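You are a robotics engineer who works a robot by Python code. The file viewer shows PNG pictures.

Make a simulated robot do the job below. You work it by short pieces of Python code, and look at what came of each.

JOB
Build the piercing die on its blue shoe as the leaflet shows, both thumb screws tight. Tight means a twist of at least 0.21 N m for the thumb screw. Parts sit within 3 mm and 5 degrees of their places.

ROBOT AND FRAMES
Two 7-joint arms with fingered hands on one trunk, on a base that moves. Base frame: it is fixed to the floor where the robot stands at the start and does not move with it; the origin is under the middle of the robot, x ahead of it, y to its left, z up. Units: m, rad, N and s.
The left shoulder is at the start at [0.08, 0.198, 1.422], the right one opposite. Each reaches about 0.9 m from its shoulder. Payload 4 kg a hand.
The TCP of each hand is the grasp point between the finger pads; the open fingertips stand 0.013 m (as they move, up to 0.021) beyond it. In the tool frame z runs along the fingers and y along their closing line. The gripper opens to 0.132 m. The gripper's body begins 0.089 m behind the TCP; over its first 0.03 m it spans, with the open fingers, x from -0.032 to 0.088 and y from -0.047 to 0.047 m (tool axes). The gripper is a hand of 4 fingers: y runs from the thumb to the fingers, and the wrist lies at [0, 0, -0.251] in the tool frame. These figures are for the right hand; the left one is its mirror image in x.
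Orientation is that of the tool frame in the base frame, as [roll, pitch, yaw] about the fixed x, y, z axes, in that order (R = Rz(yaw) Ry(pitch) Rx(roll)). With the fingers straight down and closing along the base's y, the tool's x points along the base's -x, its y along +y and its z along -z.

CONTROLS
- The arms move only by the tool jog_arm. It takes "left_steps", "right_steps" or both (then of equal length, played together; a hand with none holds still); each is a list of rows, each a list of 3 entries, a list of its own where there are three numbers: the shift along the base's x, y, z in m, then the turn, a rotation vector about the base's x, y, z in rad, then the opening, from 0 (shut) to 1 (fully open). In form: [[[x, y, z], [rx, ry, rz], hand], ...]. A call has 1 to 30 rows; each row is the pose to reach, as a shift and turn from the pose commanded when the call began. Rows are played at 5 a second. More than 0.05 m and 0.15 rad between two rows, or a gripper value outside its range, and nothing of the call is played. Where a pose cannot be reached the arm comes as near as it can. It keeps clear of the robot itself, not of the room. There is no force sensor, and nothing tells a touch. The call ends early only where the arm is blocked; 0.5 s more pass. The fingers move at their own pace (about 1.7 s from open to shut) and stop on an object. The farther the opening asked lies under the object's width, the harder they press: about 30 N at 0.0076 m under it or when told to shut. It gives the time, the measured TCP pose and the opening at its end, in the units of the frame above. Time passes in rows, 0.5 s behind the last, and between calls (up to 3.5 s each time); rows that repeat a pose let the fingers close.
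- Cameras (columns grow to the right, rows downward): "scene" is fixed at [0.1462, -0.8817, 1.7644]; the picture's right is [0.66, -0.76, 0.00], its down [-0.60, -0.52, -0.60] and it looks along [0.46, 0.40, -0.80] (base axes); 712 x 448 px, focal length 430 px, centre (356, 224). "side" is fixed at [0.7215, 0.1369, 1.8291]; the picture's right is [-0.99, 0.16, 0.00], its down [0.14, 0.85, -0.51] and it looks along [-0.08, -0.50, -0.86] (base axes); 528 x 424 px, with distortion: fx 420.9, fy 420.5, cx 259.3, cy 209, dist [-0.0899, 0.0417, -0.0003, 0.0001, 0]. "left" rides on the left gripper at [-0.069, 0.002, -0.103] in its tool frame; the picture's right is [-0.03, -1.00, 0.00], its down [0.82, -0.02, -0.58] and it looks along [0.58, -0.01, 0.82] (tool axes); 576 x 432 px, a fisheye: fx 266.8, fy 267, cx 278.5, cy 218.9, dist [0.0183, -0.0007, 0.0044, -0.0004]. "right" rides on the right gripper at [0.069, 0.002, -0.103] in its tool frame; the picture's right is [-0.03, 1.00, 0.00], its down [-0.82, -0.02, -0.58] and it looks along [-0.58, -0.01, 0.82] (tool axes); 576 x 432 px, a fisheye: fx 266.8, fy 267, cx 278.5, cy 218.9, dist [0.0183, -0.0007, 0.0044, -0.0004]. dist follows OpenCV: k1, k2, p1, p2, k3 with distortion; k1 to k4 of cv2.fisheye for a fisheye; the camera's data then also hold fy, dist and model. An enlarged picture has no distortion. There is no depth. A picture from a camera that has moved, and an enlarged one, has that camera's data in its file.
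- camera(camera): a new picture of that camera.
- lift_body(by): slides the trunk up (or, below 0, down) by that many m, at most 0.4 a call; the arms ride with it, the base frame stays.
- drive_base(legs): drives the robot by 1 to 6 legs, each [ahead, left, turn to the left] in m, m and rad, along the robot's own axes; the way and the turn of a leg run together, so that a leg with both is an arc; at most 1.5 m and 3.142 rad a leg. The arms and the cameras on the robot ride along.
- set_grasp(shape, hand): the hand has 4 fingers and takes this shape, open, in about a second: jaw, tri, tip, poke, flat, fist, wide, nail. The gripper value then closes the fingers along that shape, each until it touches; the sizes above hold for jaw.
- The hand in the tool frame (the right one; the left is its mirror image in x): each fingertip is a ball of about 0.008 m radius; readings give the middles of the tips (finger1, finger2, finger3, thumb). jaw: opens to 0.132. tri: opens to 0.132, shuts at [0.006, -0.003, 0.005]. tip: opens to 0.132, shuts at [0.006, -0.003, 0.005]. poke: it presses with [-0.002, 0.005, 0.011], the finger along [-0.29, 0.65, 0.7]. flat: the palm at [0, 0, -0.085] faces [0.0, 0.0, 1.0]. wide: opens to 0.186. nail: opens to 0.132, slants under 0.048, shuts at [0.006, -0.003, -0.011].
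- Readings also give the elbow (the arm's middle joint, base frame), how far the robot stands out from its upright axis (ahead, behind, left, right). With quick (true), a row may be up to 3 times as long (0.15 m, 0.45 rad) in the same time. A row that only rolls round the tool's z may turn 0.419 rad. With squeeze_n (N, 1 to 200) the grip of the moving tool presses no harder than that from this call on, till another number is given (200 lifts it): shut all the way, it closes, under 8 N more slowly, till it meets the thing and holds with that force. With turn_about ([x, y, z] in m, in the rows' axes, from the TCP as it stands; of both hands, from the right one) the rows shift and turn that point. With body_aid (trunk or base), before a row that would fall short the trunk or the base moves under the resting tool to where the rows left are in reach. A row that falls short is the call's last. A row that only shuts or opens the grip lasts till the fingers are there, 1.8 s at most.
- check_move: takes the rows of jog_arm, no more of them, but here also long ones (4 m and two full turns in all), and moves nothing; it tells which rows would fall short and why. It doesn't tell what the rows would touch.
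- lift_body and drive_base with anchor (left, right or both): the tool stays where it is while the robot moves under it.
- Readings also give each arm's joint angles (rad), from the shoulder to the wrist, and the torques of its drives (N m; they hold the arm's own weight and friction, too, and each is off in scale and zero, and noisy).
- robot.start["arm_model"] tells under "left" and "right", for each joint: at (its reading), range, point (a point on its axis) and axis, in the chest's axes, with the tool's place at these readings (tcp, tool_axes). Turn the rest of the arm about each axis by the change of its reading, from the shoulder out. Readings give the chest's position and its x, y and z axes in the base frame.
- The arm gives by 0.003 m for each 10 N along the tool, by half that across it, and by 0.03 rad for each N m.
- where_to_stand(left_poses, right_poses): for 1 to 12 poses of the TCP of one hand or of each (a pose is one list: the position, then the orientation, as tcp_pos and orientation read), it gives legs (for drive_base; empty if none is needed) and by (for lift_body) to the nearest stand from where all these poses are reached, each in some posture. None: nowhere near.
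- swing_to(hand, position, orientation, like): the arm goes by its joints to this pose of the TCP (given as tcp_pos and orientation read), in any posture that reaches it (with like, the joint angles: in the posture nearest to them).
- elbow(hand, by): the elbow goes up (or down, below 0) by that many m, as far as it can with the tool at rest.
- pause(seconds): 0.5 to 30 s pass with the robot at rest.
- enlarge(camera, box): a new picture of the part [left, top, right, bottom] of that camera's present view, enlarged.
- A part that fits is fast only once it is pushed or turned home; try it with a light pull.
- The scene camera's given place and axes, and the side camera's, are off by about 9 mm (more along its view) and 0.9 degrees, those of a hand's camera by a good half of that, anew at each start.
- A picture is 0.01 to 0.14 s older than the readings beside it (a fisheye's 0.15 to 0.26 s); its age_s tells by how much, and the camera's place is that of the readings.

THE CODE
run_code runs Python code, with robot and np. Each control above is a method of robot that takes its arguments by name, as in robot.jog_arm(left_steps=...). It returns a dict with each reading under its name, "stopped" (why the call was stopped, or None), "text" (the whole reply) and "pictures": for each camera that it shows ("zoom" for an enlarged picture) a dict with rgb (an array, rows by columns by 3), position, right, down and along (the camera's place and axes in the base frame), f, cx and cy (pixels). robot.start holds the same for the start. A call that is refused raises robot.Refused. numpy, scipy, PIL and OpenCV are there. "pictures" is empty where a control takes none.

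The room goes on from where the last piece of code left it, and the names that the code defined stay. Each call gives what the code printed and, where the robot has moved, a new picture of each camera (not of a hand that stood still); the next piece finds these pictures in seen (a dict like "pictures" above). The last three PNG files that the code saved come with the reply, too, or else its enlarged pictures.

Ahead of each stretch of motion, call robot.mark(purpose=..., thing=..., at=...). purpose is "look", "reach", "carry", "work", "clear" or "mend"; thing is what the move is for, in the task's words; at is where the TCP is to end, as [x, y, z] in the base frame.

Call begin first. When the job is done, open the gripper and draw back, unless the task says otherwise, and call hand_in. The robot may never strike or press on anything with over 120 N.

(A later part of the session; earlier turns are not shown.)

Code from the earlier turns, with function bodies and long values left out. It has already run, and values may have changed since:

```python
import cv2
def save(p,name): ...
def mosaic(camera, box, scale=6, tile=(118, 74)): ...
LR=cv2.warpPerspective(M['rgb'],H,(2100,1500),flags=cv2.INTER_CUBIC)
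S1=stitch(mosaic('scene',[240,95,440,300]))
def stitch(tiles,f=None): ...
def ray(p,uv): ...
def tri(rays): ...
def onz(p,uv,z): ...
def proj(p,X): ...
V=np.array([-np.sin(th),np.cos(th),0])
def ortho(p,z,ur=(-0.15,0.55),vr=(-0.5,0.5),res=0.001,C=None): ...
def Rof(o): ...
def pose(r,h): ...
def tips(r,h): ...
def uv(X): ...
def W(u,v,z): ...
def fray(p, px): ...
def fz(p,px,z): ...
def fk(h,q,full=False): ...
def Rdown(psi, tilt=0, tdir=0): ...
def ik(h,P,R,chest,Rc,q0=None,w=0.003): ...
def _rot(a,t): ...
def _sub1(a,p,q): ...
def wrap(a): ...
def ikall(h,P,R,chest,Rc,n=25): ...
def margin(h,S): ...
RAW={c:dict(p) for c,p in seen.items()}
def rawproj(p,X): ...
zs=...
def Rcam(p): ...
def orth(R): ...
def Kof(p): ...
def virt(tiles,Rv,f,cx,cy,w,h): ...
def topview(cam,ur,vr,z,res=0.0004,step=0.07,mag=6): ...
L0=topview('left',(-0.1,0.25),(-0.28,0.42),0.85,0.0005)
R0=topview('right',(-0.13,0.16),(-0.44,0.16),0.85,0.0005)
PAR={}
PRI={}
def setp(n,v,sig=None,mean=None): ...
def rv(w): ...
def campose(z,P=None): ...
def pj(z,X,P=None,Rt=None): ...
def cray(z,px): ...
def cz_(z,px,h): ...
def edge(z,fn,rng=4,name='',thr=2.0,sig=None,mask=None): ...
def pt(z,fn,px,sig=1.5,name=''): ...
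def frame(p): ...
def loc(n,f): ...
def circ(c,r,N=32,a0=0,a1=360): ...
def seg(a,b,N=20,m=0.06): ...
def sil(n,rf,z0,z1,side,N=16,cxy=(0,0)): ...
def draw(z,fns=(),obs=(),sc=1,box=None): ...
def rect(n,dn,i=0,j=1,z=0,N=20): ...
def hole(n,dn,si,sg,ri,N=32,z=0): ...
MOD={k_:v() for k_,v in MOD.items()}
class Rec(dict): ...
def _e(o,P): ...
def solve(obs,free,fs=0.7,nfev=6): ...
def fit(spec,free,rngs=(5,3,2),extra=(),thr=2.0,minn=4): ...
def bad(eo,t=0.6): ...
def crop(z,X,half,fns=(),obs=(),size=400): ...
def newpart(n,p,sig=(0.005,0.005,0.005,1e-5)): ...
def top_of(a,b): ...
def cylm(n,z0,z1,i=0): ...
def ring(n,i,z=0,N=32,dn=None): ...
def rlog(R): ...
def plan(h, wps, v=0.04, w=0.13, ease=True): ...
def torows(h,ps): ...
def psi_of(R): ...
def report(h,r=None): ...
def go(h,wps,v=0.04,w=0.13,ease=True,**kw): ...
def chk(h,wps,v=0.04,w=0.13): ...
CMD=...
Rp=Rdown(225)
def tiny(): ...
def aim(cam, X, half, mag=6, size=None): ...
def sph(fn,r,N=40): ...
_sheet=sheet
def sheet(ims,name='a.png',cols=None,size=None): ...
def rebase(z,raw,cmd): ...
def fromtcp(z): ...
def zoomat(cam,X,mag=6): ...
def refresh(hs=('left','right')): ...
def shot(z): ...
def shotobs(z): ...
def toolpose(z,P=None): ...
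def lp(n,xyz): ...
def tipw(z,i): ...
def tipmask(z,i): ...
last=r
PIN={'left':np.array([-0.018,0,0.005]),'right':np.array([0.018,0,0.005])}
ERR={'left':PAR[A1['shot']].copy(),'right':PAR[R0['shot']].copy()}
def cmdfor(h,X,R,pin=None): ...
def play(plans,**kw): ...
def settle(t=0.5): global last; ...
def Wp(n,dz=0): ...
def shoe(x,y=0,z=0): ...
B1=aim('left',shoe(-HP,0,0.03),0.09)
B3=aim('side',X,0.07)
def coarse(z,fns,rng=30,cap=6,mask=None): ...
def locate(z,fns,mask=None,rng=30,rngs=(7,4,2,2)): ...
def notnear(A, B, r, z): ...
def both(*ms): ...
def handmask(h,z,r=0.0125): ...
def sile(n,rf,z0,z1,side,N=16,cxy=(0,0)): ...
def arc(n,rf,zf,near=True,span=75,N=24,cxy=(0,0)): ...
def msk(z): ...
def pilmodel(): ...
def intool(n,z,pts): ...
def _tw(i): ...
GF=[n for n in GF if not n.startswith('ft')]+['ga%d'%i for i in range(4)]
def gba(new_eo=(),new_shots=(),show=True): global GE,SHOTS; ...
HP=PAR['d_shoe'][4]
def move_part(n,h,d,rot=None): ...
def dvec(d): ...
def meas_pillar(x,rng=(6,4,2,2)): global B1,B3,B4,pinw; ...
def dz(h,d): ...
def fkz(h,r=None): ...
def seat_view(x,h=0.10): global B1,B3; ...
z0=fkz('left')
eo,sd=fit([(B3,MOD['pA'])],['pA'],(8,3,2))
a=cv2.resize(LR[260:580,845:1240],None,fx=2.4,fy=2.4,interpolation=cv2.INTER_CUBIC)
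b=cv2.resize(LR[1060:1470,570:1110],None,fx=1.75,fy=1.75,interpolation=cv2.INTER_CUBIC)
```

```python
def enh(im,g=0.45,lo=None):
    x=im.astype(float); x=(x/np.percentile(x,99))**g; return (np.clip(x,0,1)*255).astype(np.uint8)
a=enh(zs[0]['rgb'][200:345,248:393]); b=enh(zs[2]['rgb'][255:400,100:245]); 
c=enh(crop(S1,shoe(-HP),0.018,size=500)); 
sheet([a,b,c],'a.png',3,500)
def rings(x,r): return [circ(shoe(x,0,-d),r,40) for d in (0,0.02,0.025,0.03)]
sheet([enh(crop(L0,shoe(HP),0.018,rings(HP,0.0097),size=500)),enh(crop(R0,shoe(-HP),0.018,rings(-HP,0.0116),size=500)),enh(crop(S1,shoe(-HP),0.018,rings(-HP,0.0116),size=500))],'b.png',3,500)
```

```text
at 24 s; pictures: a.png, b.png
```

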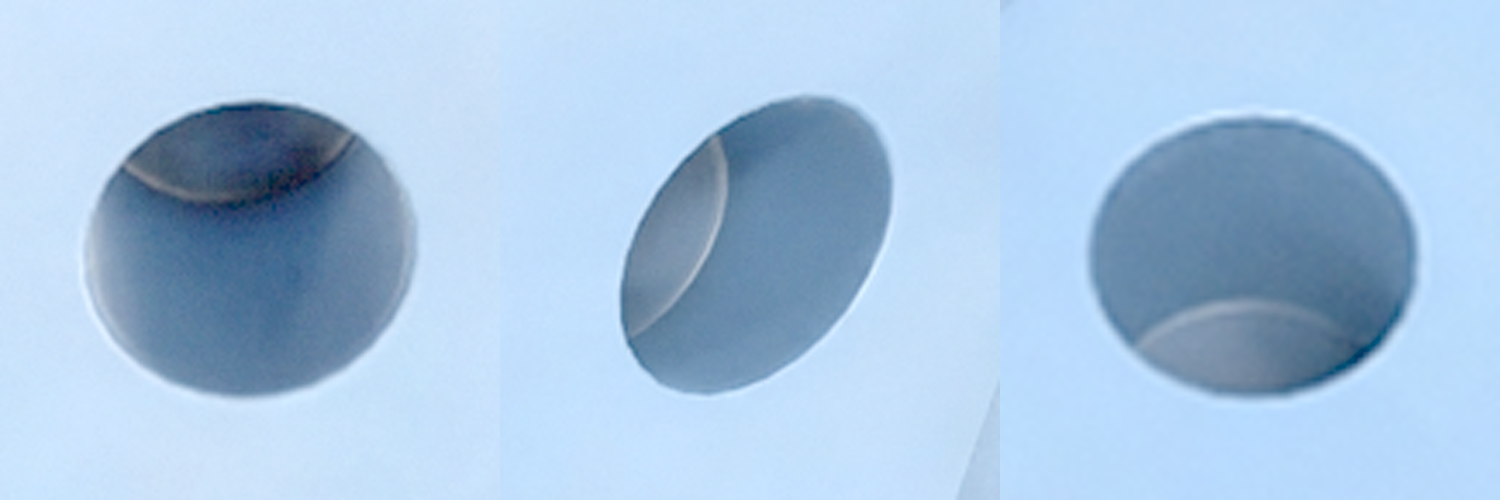

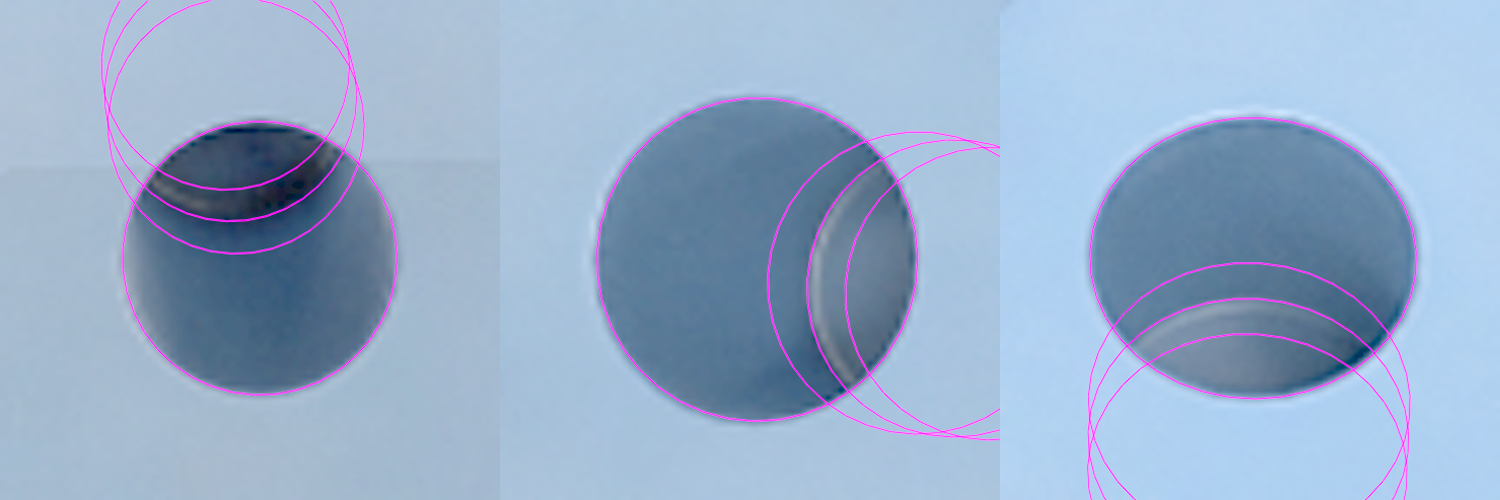

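```python
def force(h,r=None,ref=None):
    # rough outer force on the tool (bench axes) from the change of the drive torques
    r=r or last; P,R,pts,axs=fk(h,r[h+'_joint angles'],True); J=np.cross(axs,P-pts)
    d=np.array(r[h+'_joint torques'])-np.array(ref[h+'_joint torques'])
    return -np.linalg.lstsq(J,d,rcond=None)[0]
ref=last; z0=fkz('left')
go('left',[(dz('left',-0.019),None,None)],v=0.004); print('fk dz',fkz('left')-z0,'F',force('left',ref=ref),last['left_fingertips'])
B3=aim('side',shoe(-HP,0,0.06),0.07); eo,sd=fit([(B3,MOD['pA'])],['pA'],(8,3,2)); print('top over shoe',PAR['pA'][2]-PAR['shoe'][2])
sheet([draw(B3,MOD['pA'],eo,2)],'a.png',1,500)
```

```text
left t 25.8 cmd [-0.0076 -0.1158  0.919 ] psi 225.0 read-cmd mm [ 1.9 -4.1 14.1] rot [-0.004 -0.013  0.001] open 0.0185 chest z 1.4224
   q [-1.045, 0.079, 0.489, 1.286, 2.26, 2.344, -0.613] tau [2.16, 1.65, 1.66, -0.94, 0.08, -0.28, -0.02]
fk dz [ 0.0021 -0.0027 -0.0074] F [-3.6955  8.207  32.3866] [[-0.0175, 0.0154, 0.0032], [0.0175, 0.0051, 0.0001], [0.0178, -0.0054, -0.0002], [-0.018, -0.0149, 0.0033]]
top over shoe 0.10772399559972734
at 26 s; pictures: scene, left, side, a.png
```

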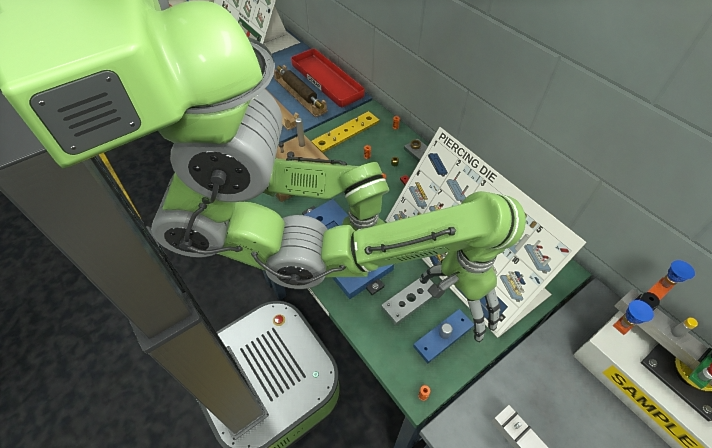

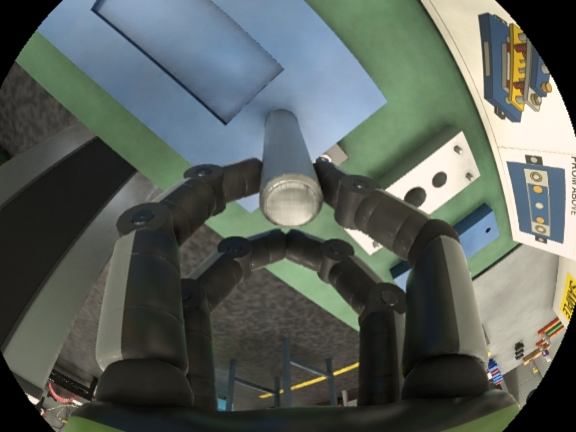

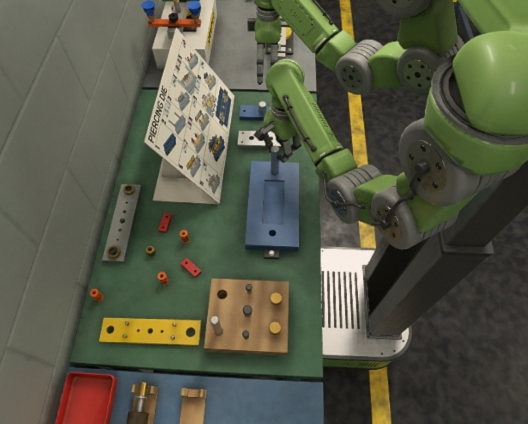

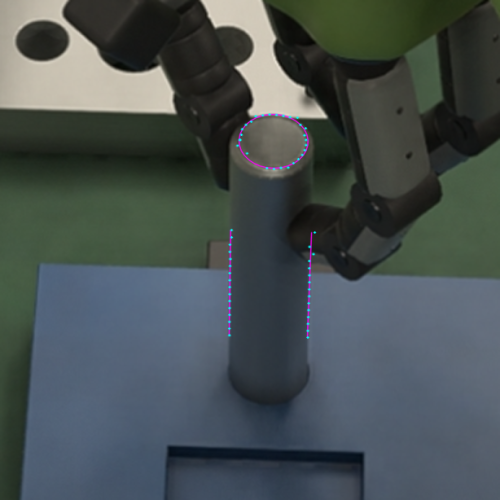

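```python
go('left',[(dz('left',0.020),None,None)],v=0.006); print('fk dz',fkz('left')-z0,'F',force('left',ref=ref))
B3=aim('side',shoe(-HP,0,0.06),0.07); PAR['pA'][2]+=0.003; eo,sd=fit([(B3,MOD['pA'])],['pA'],(10,3,2)); print('top over shoe',PAR['pA'][2]-PAR['shoe'][2])
sheet([draw(B3,MOD['pA'],eo,2)],'a.png',1,400)
```

```text
left t 27.1 cmd [-0.0076 -0.1158  0.939 ] psi 225.0 read-cmd mm [ 2.1 -1.4  2. ] rot [ 0.001  0.004 -0.   ] open 0.0179 chest z 1.4223
   q [-1.04, 0.061, 0.524, 1.293, 2.238, 2.395, -0.653] tau [2.13, 11.24, 12.73, 6.98, -0.28, 0.09, -0.01]
fk dz [-0.0005 -0.0005  0.0017] F [-0.639   2.0796  2.0093]
top over shoe 0.10891267779888536
at 27 s; pictures: scene, left, side, a.png
```

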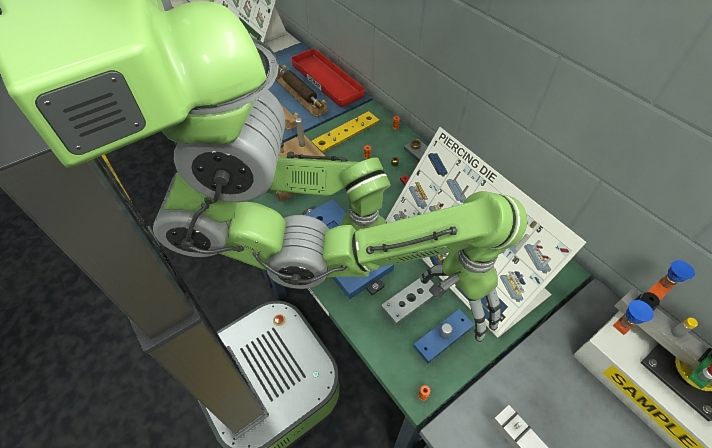

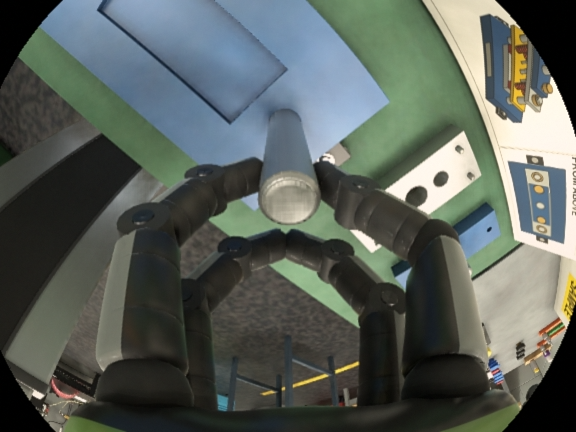

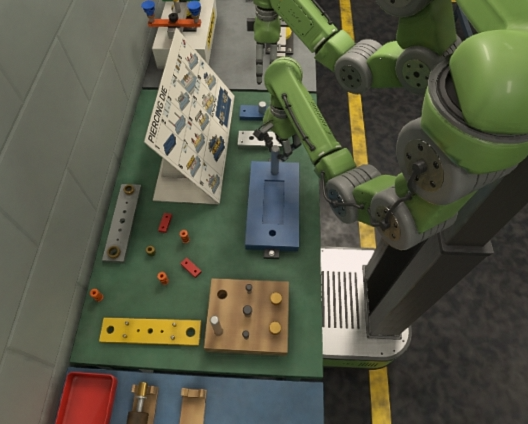

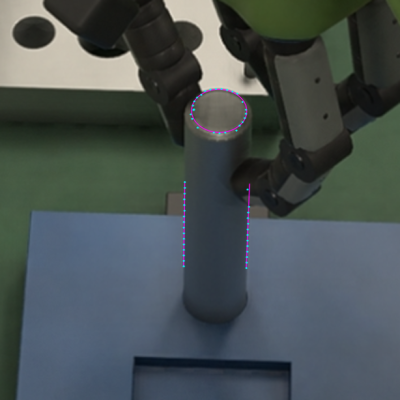

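```python
robot.mark(purpose='carry',thing='thick guide pillar',at=list(dz('left',-0.006)))
go('left',[(dz('left',-0.006),None,None)],v=0.004)
robot.mark(purpose='clear',thing='thick guide pillar',at=list(dz('left',0.05)))
go('left',[(None,None,0.034)],ease=False)
ERR['left']=PAR[('left',8.8)].copy()
Pg=cmdfor('left',Wp('pilB',-0.025),Rp); c=CMD['left'][0]
robot.mark(purpose='reach',thing='thin guide pillar',at=list(Pg))
go('left',[(c+[0,0,0.05],None,None,0.025),(c+0.12*(Pg-c)+[0,0,0.06],None,None),(Pg+0.1*(c-Pg)+[0,0,0.058],None,None),(Pg+[0,0,0.045],None,None,0.03),(Pg,None,None,0.018)],v=0.045)
def pregrasp(h,X,fns,half=0.07,mask=None,mag=6,pin=None,show=True):
    global G1
    settle(); refresh([h]); G1=aim(h,X,half,mag); e=locate(G1,fns,both(handmask(h,G1),mask(G1) if mask else None),rng=40); ERR[h]=PAR[G1['shot']].copy()
    p,R=toolpose(G1); d=R.T@(X-p)-(PIN[h] if pin is None else pin); print('target - pinch (tool) mm',np.round(d*1000,1))
    if show: sheet([draw(G1,fns,e)],'a.png',1,600)
    else: tiny()
    return e,R@d
e,d=pregrasp('left',Wp('pilB',-0.025),MOD['wood']+MOD['pilB']+MOD['pun2']+MOD['pun0']+MOD['yel'],0.09)
```

```text
left t 28.2 cmd [-0.0076 -0.1158  0.933 ] psi 225.0 read-cmd mm [2.6 0.4 2. ] rot [ 0.001  0.004 -0.   ] open 0.0179 chest z 1.4224
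   q [-1.038, 0.065, 0.506, 1.292, 2.255, 2.372, -0.637] tau [2.13, 9.51, 12.06, 6.72, -0.34, 0.08, 0.08]
left t 29.5 cmd [-0.0076 -0.1158  0.933 ] psi 225.0 read-cmd mm [ 1.6 -2.   1.8] rot [ 0.001  0.003 -0.   ] open 0.0337 chest z 1.4224
   q [-1.04, 0.068, 0.504, 1.29, 2.255, 2.368, -0.634] tau [2.39, 9.59, 10.98, 5.61, -0.22, 0.04, 0.0]
left t 33.4 cmd [0.1039 0.3479 0.937 ] psi 225.0 read-cmd mm [1.1 0.4 1.8] rot [ 0.001  0.003 -0.   ] open 0.0347 chest z 1.4255
   q [0.262, -0.494, 1.038, 1.267, 2.313, 2.281, -1.876] tau [2.89, 3.98, 10.54, 6.04, -0.16, 0.01, 0.02]
locate ('left', 33.4) [ 0.7  2.5  3.  -4.3 -1.1  1.9] sd [0.3 0.2 0.2 0.  0.  0. ] n 160 med 0.57 coarse [ 20 -22]
target - pinch (tool) mm [-2.5 -1.6 -0.2]
at 34 s; pictures: scene, left, side, a.png
```

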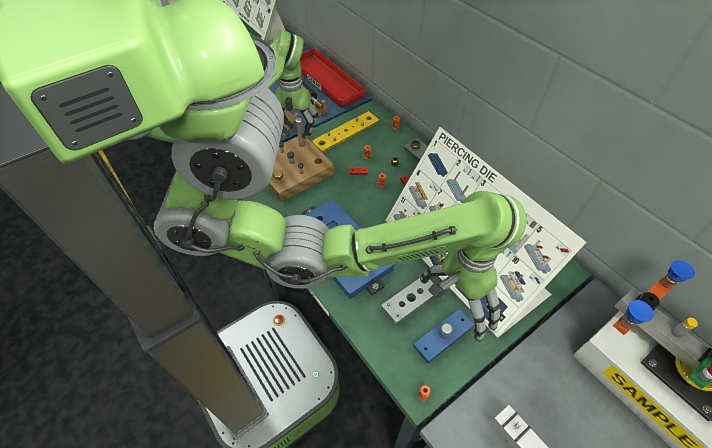

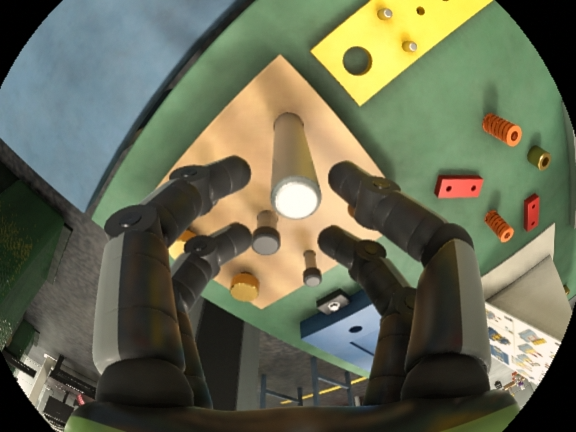

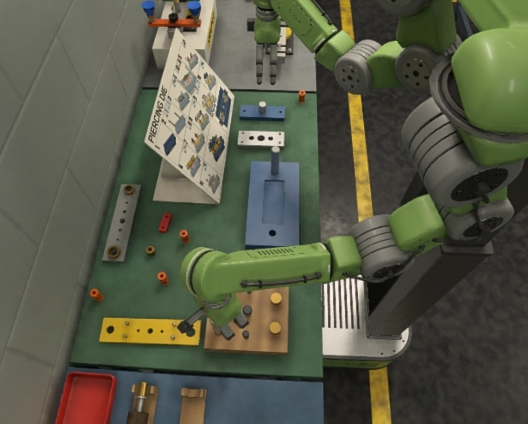

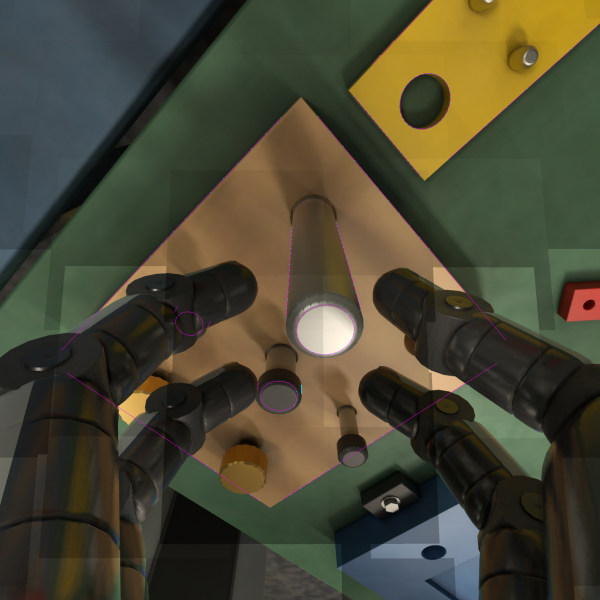

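```python
gba(e,[G1],show=False); HP=PAR['d_shoe'][4]; print(PAR['shoe'],PAR['d_shoe'],PAR['cal_left'],PAR['off_left'])
go('left',[(CMD['left'][0]+d*[1,1,0],None,None)],ease=False)
r=go('left',[(None,None,0.0)],ease=False); print(r['left_fingertips'])
Pg=CMD['left'][0].copy(); ERR['left']=PAR['off_left'].copy()
Ph=cmdfor('left',shoe(HP,0,0.131-0.025+0.009),Rp); up=Pg+[0,0,0.05]
robot.mark(purpose='carry',thing='thin guide pillar',at=list(Ph))
# pass behind the punches, then in to the hole
go('left',[(up,None,None,0.018),(up-0.12*V,None,None),(np.r_[(Ph+0.2*(up-Ph))[:2],up[2]],None,None),(Ph,None,None,0.025)])
setp('hp',list(uv(shoe(HP,0,0.009)))+[0,0,0],[0.003,0.003,0.005,1e-5,0.02,0.02]); setp('d_hp',[PAR['d_pilB'][0],PAR['d_pilB'][1],0.131,0.002],[0.0001,0.0002,0.005,1e-5])
e_=meas_pillar(HP,(16,10,5,3,2))
```

```text
[ 0.0043 -0.0045  0.851   1.5775] [0.269  0.1392 0.1408 0.0571 0.0977 0.0097 0.0116] [-0.0034  0.0008 -0.006   0.0008  0.0043  0.0023] [ 0.0003  0.0017  0.0013 -0.0008 -0.0004  0.0016]
left t 34.4 cmd [0.1068 0.3485 0.937 ] psi 225.0 read-cmd mm [1.1 0.7 2.7] rot [ 0.001  0.003 -0.   ] open 0.0347 chest z 1.4255
   q [0.26, -0.482, 1.035, 1.257, 2.313, 2.281, -1.874] tau [2.39, 4.73, 11.2, 5.72, -0.29, 0.13, 0.02]
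left t 36.1 cmd [0.1068 0.3485 0.937 ] psi 225.0 read-cmd mm [1.  0.8 2.2] rot [ 0.001  0.004 -0.   ] open 0.0163 chest z 1.4255
   q [0.26, -0.482, 1.035, 1.257, 2.314, 2.281, -1.874] tau [2.34, 5.29, 12.04, 6.38, -0.19, 0.12, 0.0]
[[-0.0182, 0.0136, 0.0048], [0.0185, 0.0055, -0.0005], [0.0183, -0.0047, 0.0002], [-0.0189, -0.0146, 0.0037]]
left t 39.2 cmd [-0.0084  0.081   0.9694] psi 225.0 read-cmd mm [ 2.6 -1.2 -0.6] rot [ 0.002  0.004 -0.   ] open 0.0161 chest z 1.4259
   q [-0.686, -0.649, 0.976, 1.611, 2.14, 2.522, -1.103] tau [3.0, 2.67, 10.65, 6.88, -0.26, 0.03, -0.05]
locate ('left', 39.2) [-1.3  4.   1.3 -1.1 -1.7 -0.8] sd [2.1 2.5 0.6 0.3 0.2 0.2] n 47 med 0.20 coarse [-2 -5]
[ 0.0034  0.0917  0.8571 -0.      0.0136 -0.0001] [0.     0.0001 0.0001 0.     0.0019 0.0015] [('right1', 0.6)]
end - hole mm [-0.285  -1.4559  6.1034]
at 40 s; pictures: scene, left, side, a.png
```

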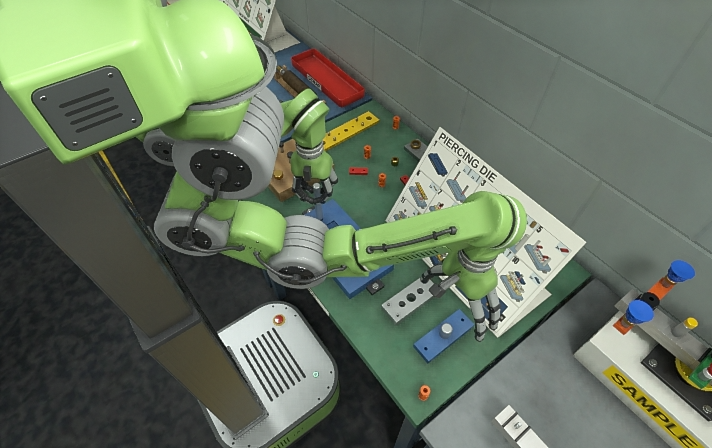

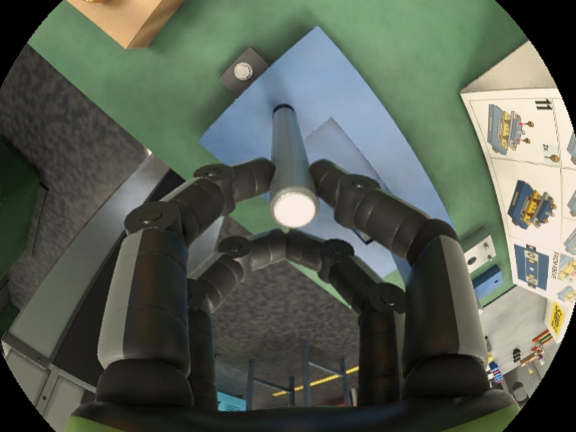

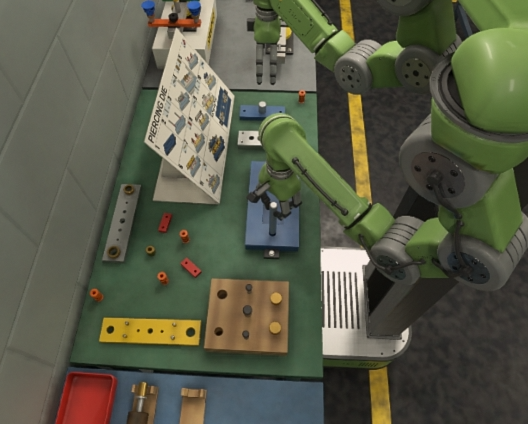

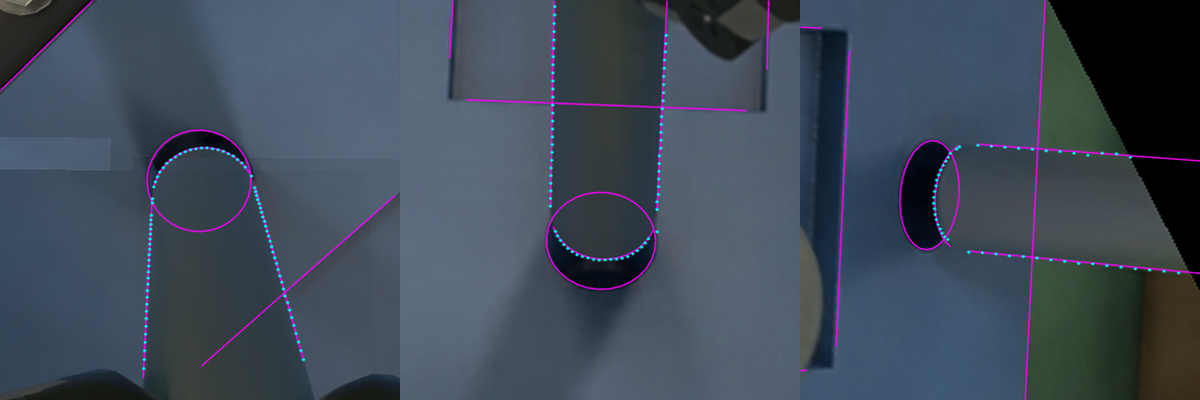

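```python
d=uv(shoe(HP,0,0.002))-PAR['hp'][:3]; p1=CMD['left'][0]+dvec(d); ref=last; z0=fkz('left')
robot.mark(purpose='work',thing='thin guide pillar',at=list(p1-[0,0,0.027]))
go('left',[(p1,None,None,0.002),(p1-[0,0,0.031],None,None,0.006)]); print('fk dz',fkz('left')-z0,'cmd',d[2]-0.031,'F',force('left',ref=ref))
setp('pB',list(uv(shoe(HP)))[:2]+[PAR['shoe'][2]+0.106,0,0,0],[0.0005,0.0005,0.005,1e-5,1e-5,1e-5]); setp('d_pB',[0.0093,0.0074],[0.0001,0.0003])
MOD['pB']=cylm('pB',-0.09,-0.04)+[ring('pB',1)]
B3=aim('side',shoe(HP,0,0.06),0.07); sheet([draw(B3,MOD['pB'],sc=2)],'a.png',1,400)
```

```text
left t 42.0 cmd [-0.0081  0.0825  0.9343] psi 225.0 read-cmd mm [ 0.9 -0.6  2.3] rot [-0.001  0.002 -0.   ] open 0.0161 chest z 1.426
   q [-0.675, -0.599, 0.84, 1.628, 2.246, 2.381, -1.007] tau [1.87, 1.41, 8.69, 5.85, -0.25, 0.1, 0.01]
fk dz [ 0.0004  0.0028 -0.0332] cmd -0.03510342563438515 F [0.8694 0.7242 4.2842]
at 42 s; pictures: scene, left, side, a.png
```

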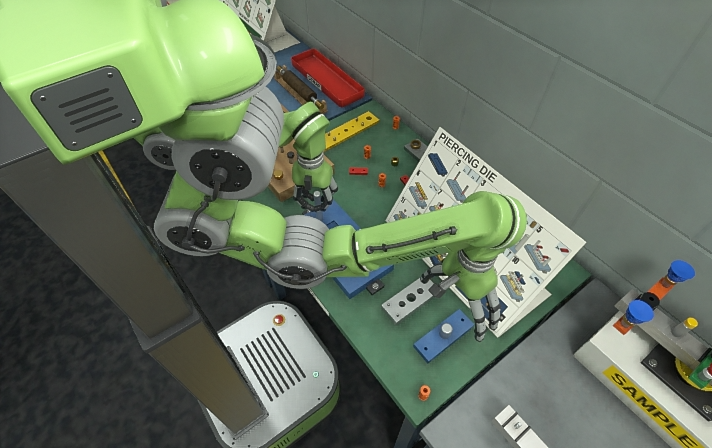

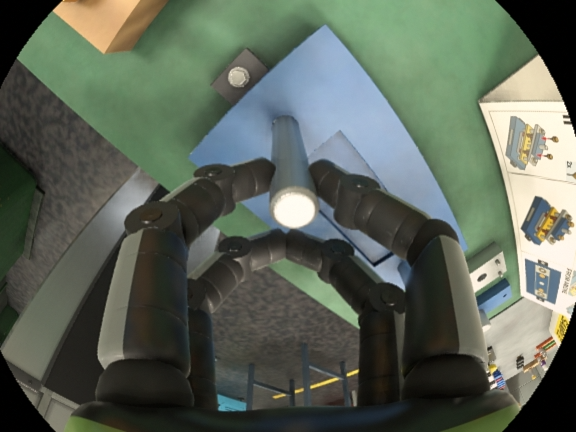

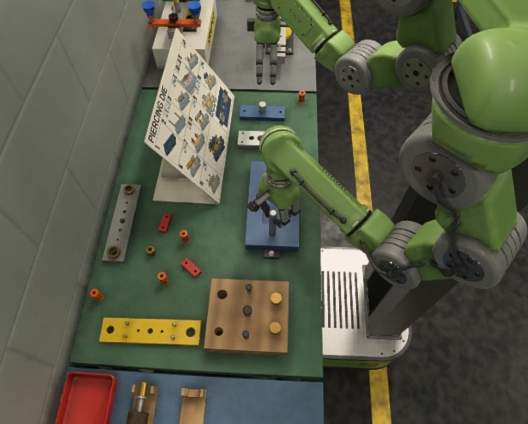

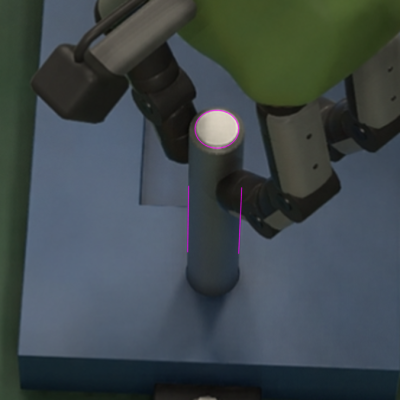

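```python
robot.mark(purpose='clear',thing='thin guide pillar',at=list(dz('left',0.05)))
go('left',[(dz('left',0.002),None,0.034)],ease=False)
ERR['left']=PAR['off_left'].copy(); ERR['right']=PAR['off_right'].copy()
Rb=Rdown(250); Pb=cmdfor('left',Wp('bush',0.085),Rb); c=CMD['left'][0]
o,Rd=frame(PAR['die']); Rr=Rdown(180+np.degrees(PAR['die'][3])); JAW=np.array([0,0,0.005])
Xd=o+Rd@[0.012,0,-0.0055]; Pd=cmdfor('right',Xd,Rr,JAW)
wl=[(c+[0,0,0.05],None,None,0.025),(c+0.15*(Pb-c)+[0,0,0.058],None,None),(Pb+0.2*(c-Pb)+[0,0,0.025],Rb,None),(Pb,None,None)]
wr=[(Pd+[0,0,0.09],Rr,0.08),(Pd+[0,0,0.028],None,0.072,0.025)]
chk('left',wl); chk('right',wr)
robot.mark(purpose='reach',thing='die block',at=list(Pd))
play({'left':plan('left',wl),'right':plan('right',wr,v=0.025)}); settle(); refresh()
Bh=aim('left',W(0.38,-0.27,0.83),0.13); sheet([Bh],'a.png',1,800)
```

```text
left t 42.8 cmd [-0.0081  0.0825  0.9363] psi 225.0 read-cmd mm [ 0.6 -1.1 -1.1] rot [ 0.001  0.003 -0.   ] open 0.0212 chest z 1.4259
   q [-0.677, -0.6, 0.843, 1.628, 2.243, 2.386, -1.011] tau [2.42, 2.47, 8.9, 5.65, -0.1, 0.02, 0.04]
every row is in reach
left fingertips at the last pose, as now bent (base frame): [[0.924, -0.35, 0.929], [0.912, -0.385, 0.931], [0.929, -0.395, 0.931], [0.957, -0.37, 0.929]]
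every row is in reach
right fingertips at the last pose, as now bent (base frame): [[0.603, -0.605, 0.865], [0.638, -0.612, 0.865], [0.607, -0.757, 0.865], [0.572, -0.75, 0.865]]
left t 45.8 cmd [0.3151 0.1373 0.9318] psi 250.0 read-cmd mm [1.1 0.9 0. ] rot [ 0.002  0.005 -0.   ] open 0.0341 chest z 1.4255
   q [-0.22, 0.604, 0.297, 0.7, 2.503, 1.958, -0.77] tau [1.94, 14.65, 12.71, 6.12, -0.22, -0.02, 0.06]
right t 45.8 cmd [ 0.0643 -0.2319  0.8695] psi 180.4 read-cmd mm [1.9 2.1 0.4] rot [ 0.002  0.002 -0.005] open 0.069 chest z 1.4255
   q [0.312, -0.422, 0.611, 1.529, 2.41, 2.126, 0.527] tau [-1.1, 6.33, 11.26, 4.79, 0.06, 0.26, 0.12]
at 46 s; pictures: scene, right, left, side, a.png
```

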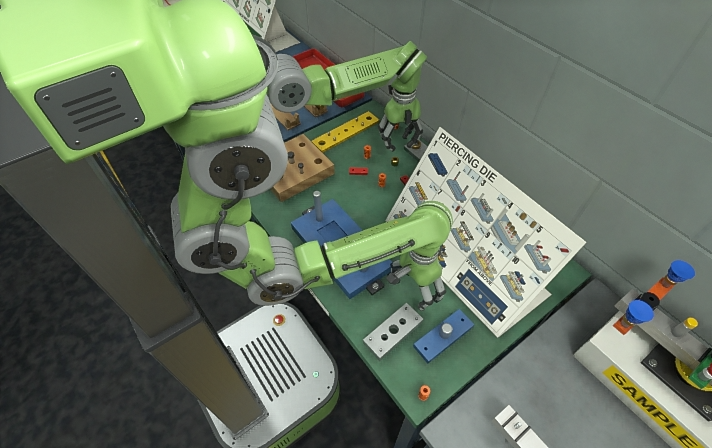

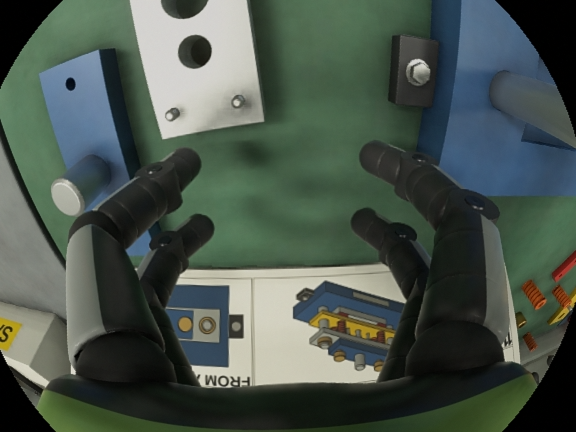

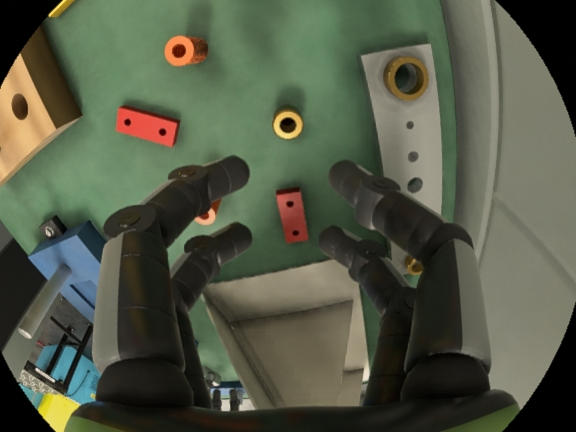

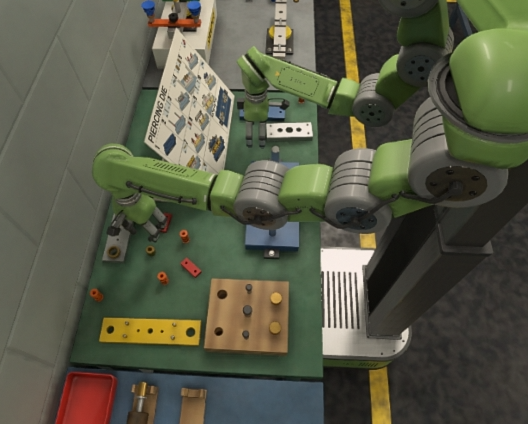

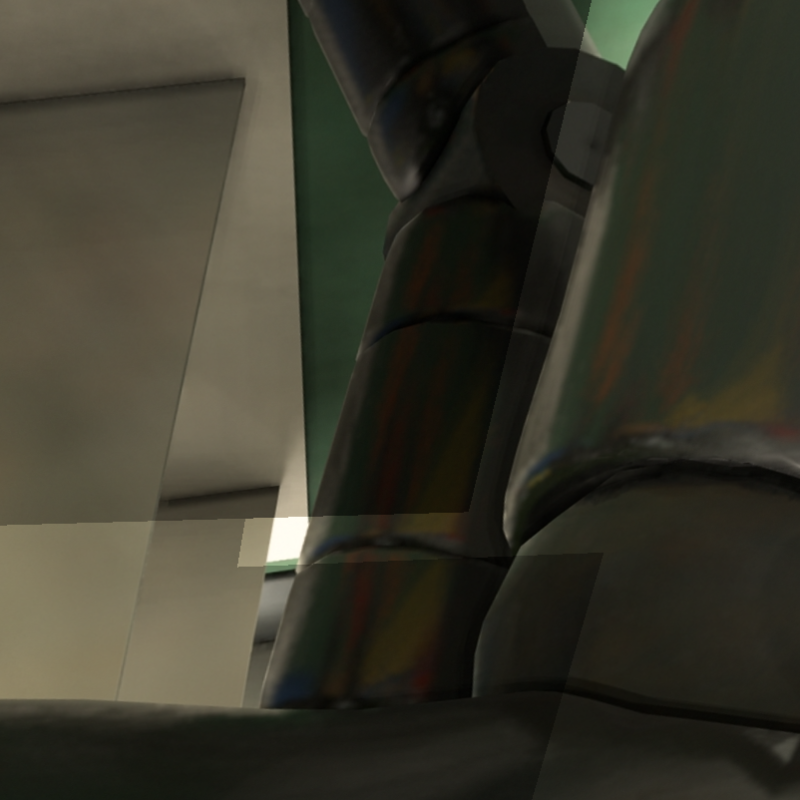

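```python
S2=stitch(mosaic('scene',[345,280,480,410])); S2['cam']='scene'; D2=aim('side',W(-0.02,-0.27,0.84),0.16)
a=fz(RAW['scene'],(392,329),0.844); print(uv(a),PAR['die'])
sheet([ortho(S2,0.8437,(-0.14,0.16),(-0.45,-0.1),0.0005),ortho(D2,0.8437,(-0.14,0.16),(-0.45,-0.1),0.0005)],'a.png',2,700)
```

```text
[-0.0361 -0.2528  0.844 ] [ 0.0514 -0.2319  0.8433  0.0067]
at 46 s; pictures: a.png
```

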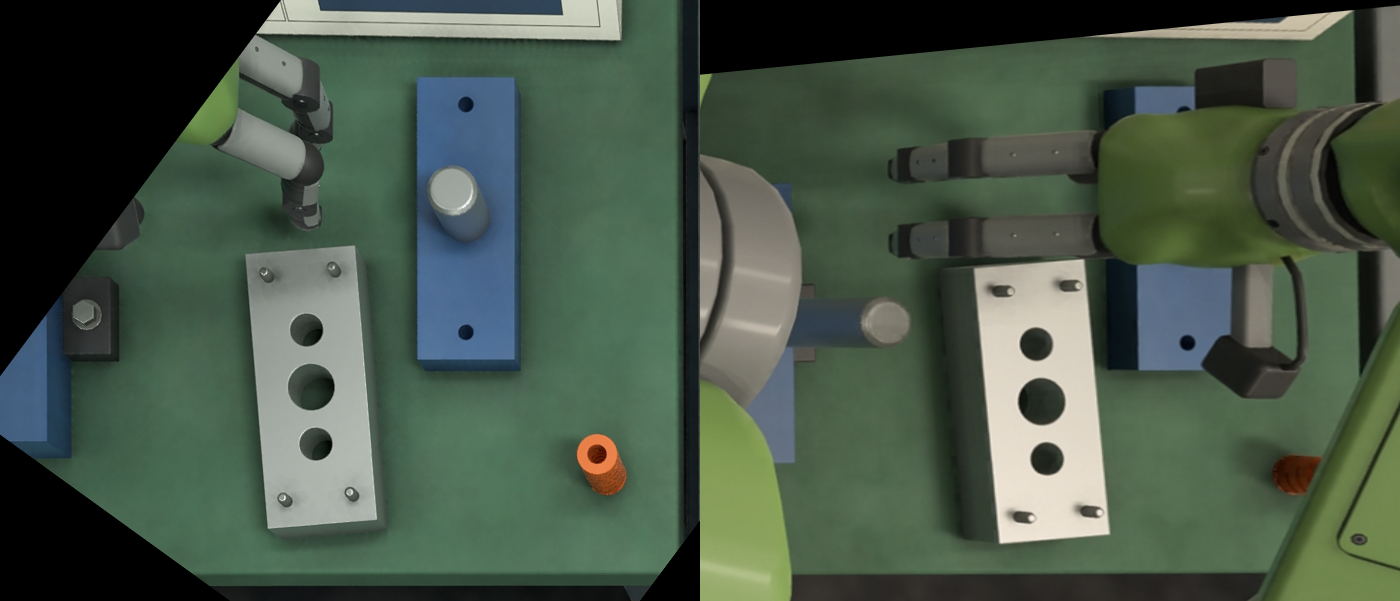

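```python
def clone(n,new,p,sig):
    setp(new,p,sig)
def diem(n): return rect(n,'d_die')+[hole(n,'d_die',2,0,3),hole(n,'d_die',2,1,4),hole(n,'d_die',2,-1,4)]
X=cz_(S2,proj(S2,W(0.16-387*0.0005,-0.1-311*0.0005,0.8437)),PAR['die'][2])
setp('die2',list(uv(X))+[np.radians(4.8)],[0.005,0.005,0.0005,0.03]); MOD['die2']=diem('die2')
eo,sd=fit([(S2,MOD['die2']),(D2,MOD['die2'])],['die2'],(6,3,2)); print(PAR['die2'],bad(eo)); eD=eo
eo2,_=fit([(S2,MOD['top'])],['tipr'],(3,)); print('top plate resid',bad(eo2))
G1=aim('right',W(0.03,-0.25,0.845),0.13,mag=5)
e=locate(G1,MOD['die2']+MOD['top']+MOD['shoe'],handmask('right',G1),rng=60,rngs=(12,7,4,2,2)); ERR['right']=PAR[G1['shot']].copy()
for i in range(4): setp('gr%d'%i,np.array([[0.018,1,0.005],[-0.018,1,0.005],[-0.018,-1,0.005],[0.018,-1,0.005]])[i]*[1,0.008+last['right_opening']/2,1],[0.0002,0.0007,0.0005])
print(last['right_fingertips'],last['right_opening'])
zR=G1
def twr(i):
    def f(P):
        p,R=toolpose(zR,P); return p+R@P['gr%d'%i]
    return f
tfr=[sph(twr(i),lambda P:P['tipr'][0],60) for i in range(4)]
G2=aim('right',CMD['right'][0],0.075); G3=aim('side',CMD['right'][0],0.07); G4=aim('scene',CMD['right'][0],0.07)
sheet([draw(G2,tfr,sc=0.5),draw(G3,tfr,sc=2),draw(G4,tfr,sc=2)],'a.png',3,600)
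```

```text
[-0.0338 -0.2692  0.8434  0.0852] []
top plate resid []
locate ('right', 45.8) [-2.3  0.1 -6.7 -0.5  1.9  2.6] sd [0.4 0.7 0.3 0.  0.  0. ] n 176 med 0.59 coarse [-16   9]
[[0.0183, 0.0442, 0.0054], [-0.0184, 0.0443, 0.0047], [-0.0176, -0.0441, 0.0049], [0.018, -0.0442, 0.0051]] 0.0709
at 46 s; pictures: a.png
```

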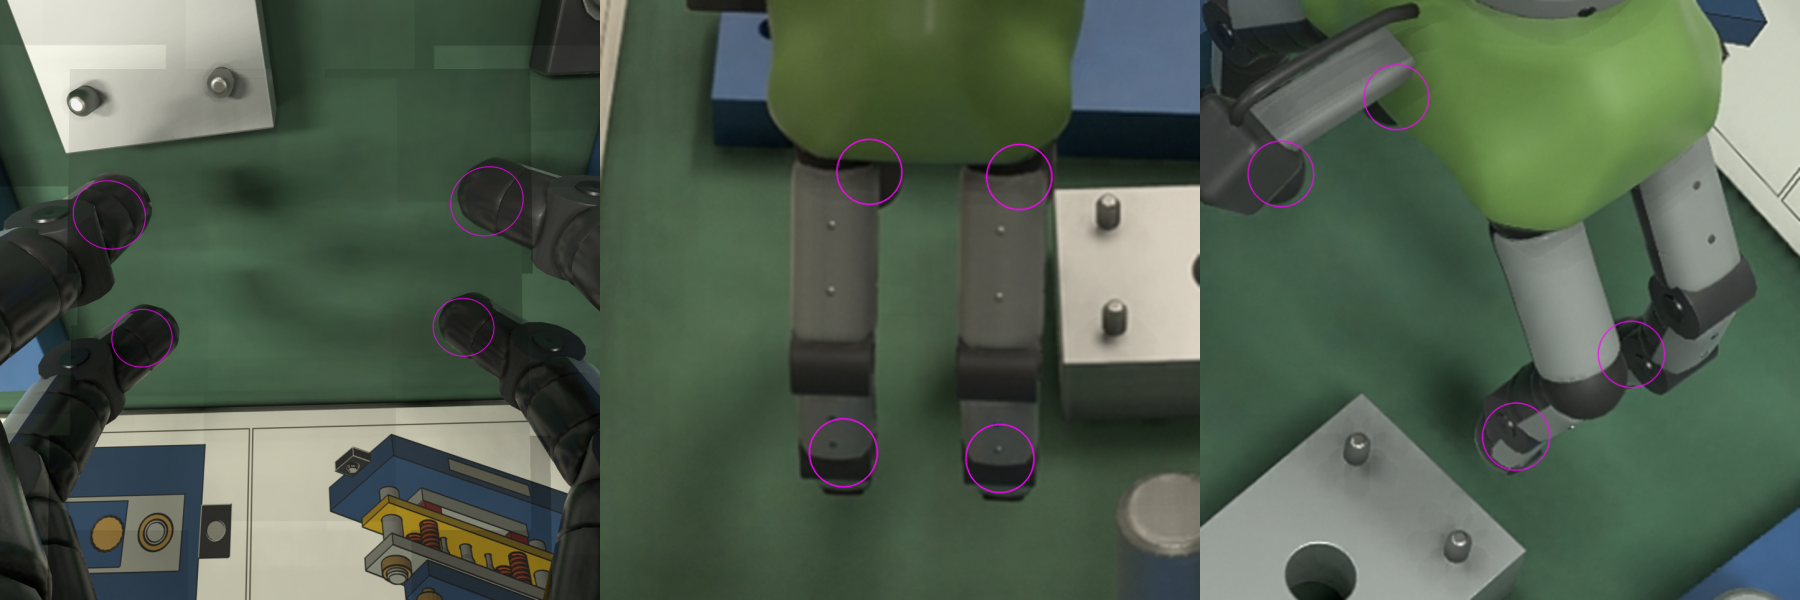

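```python
def tipmask2(z,name):
    def m(q,X):
        p,R=toolpose(z); l=(X-p)@R-PAR[name]; return l@np.array([0,-np.sign(PAR[name][1])*0.8,0.4])>0.001
    return m
GF+=['gr%d'%i for i in range(4)]+['die2']; PRI['die2']=(PAR['die2'].copy(),np.array([0.01,0.01,0.01,0.03]))
e1=[edge(G2,tfr[i],22,mask=tipmask2(zR,'gr%d'%i)) for i in range(4)]
solve(e1+e,['cal_right',G1['shot']]+['gr%d'%i for i in range(4)])
et,_=fit([(G2,[tfr[i]],tipmask2(zR,'gr%d'%i)) for i in range(4)],['cal_right',G1['shot']]+['gr%d'%i for i in range(4)],(8,4,2),extra=e)
gba(e+et+eD,[G1]); ERR['right']=PAR[G1['shot']].copy(); print([PAR['gr%d'%i] for i in range(4)],PAR['die2'])
sheet([draw(G2,tfr,et,sc=0.5),draw(G3,tfr,sc=2),draw(G4,tfr,sc=2)],'b.png',3,400)
o,Rd=frame(PAR['die2']); Rr=Rdown(180+np.degrees(PAR['die2'][3])); Xd=o+Rd@[0.012,0,-0.0055]; Pd=cmdfor('right',Xd,Rr,JAW); c=CMD['right'][0]
robot.mark(purpose='reach',thing='die block',at=list(Pd))
go('right',[(c+0.2*(Pd-c)*[1,1,0]+[0,0,0.008],None,None,0.025),(Pd+[0,0,0.034],Rr,None,0.025),(Pd+[0,0,0.015],None,None,0.015)])
e,d=pregrasp('right',Xd,MOD['die2']+MOD['top']+MOD['shoe'],0.1,pin=JAW,mag=5)
```

```text
cal_left [-3.4  0.7 -6.4  0.8  4.3  2.2]
cal_right [-11.7  -1.2   9.3  -6.1  -2.5   1.2]
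off_left [ 0.2  1.7  1.3 -0.3 -1.   1.5]
off_right [ 0.8 -0.6 -3.  -1.2  1.6  1.7]
('left', 4.0) [ 1.4  1.5 -0.7  0.9 -0.9  0.6]
('right', 4.0) [ 1.2 -2.2 -0.8 -0.7  1.3  1.5]
('left', 7.1) [-1.2 -1.   2.3  1.5 -1.9  1.6]
('left', 8.8) [-0.1  0.7  2.2 -0.  -1.2  1.9]
('left', 16.9) [-0.2  5.2  1.2 -1.1  0.   2. ]
('right', 16.9) [ 2.3  0.4 -2.6 -2.   1.   1.3]
('left', 33.4) [ 1.5  2.9  2.1 -2.7 -1.1  1.6]
('right', 45.8) [-0.8 -0.5 -7.2 -0.9  2.7  2.4]
[ 0.005  -0.0052  0.8507  1.5779] [0.2691 0.1393 0.1409 0.0571 0.0978 0.0097 0.0116]
[array([0.0182, 0.0434, 0.0055]), array([-0.0181,  0.0433,  0.0047]), array([-0.0181, -0.0429,  0.0046]), array([ 0.018 , -0.0434,  0.0052])] [-0.033  -0.2702  0.8431  0.0855]
right t 48.1 cmd [-0.0196 -0.2715  0.8552] psi 184.9 read-cmd mm [-0.4  1.2  0.2] rot [ 0.006 -0.001  0.001] open 0.071 chest z 1.4255
   q [0.583, -0.611, 0.606, 1.656, 2.47, 2.026, 0.229] tau [-1.44, 3.13, 9.07, 4.69, 0.1, 0.11, 0.2]
locate ('right', 48.1) [ 3.  -2.4 -2.4 -2.6  2.2  2.2] sd [1.  0.8 0.3 0.  0.  0.1] n 167 med 0.48 coarse [ 7 12]
target - pinch (tool) mm [-1.6  0.6 14.8]
at 49 s; pictures: scene, right, side, b.png, a.png
```

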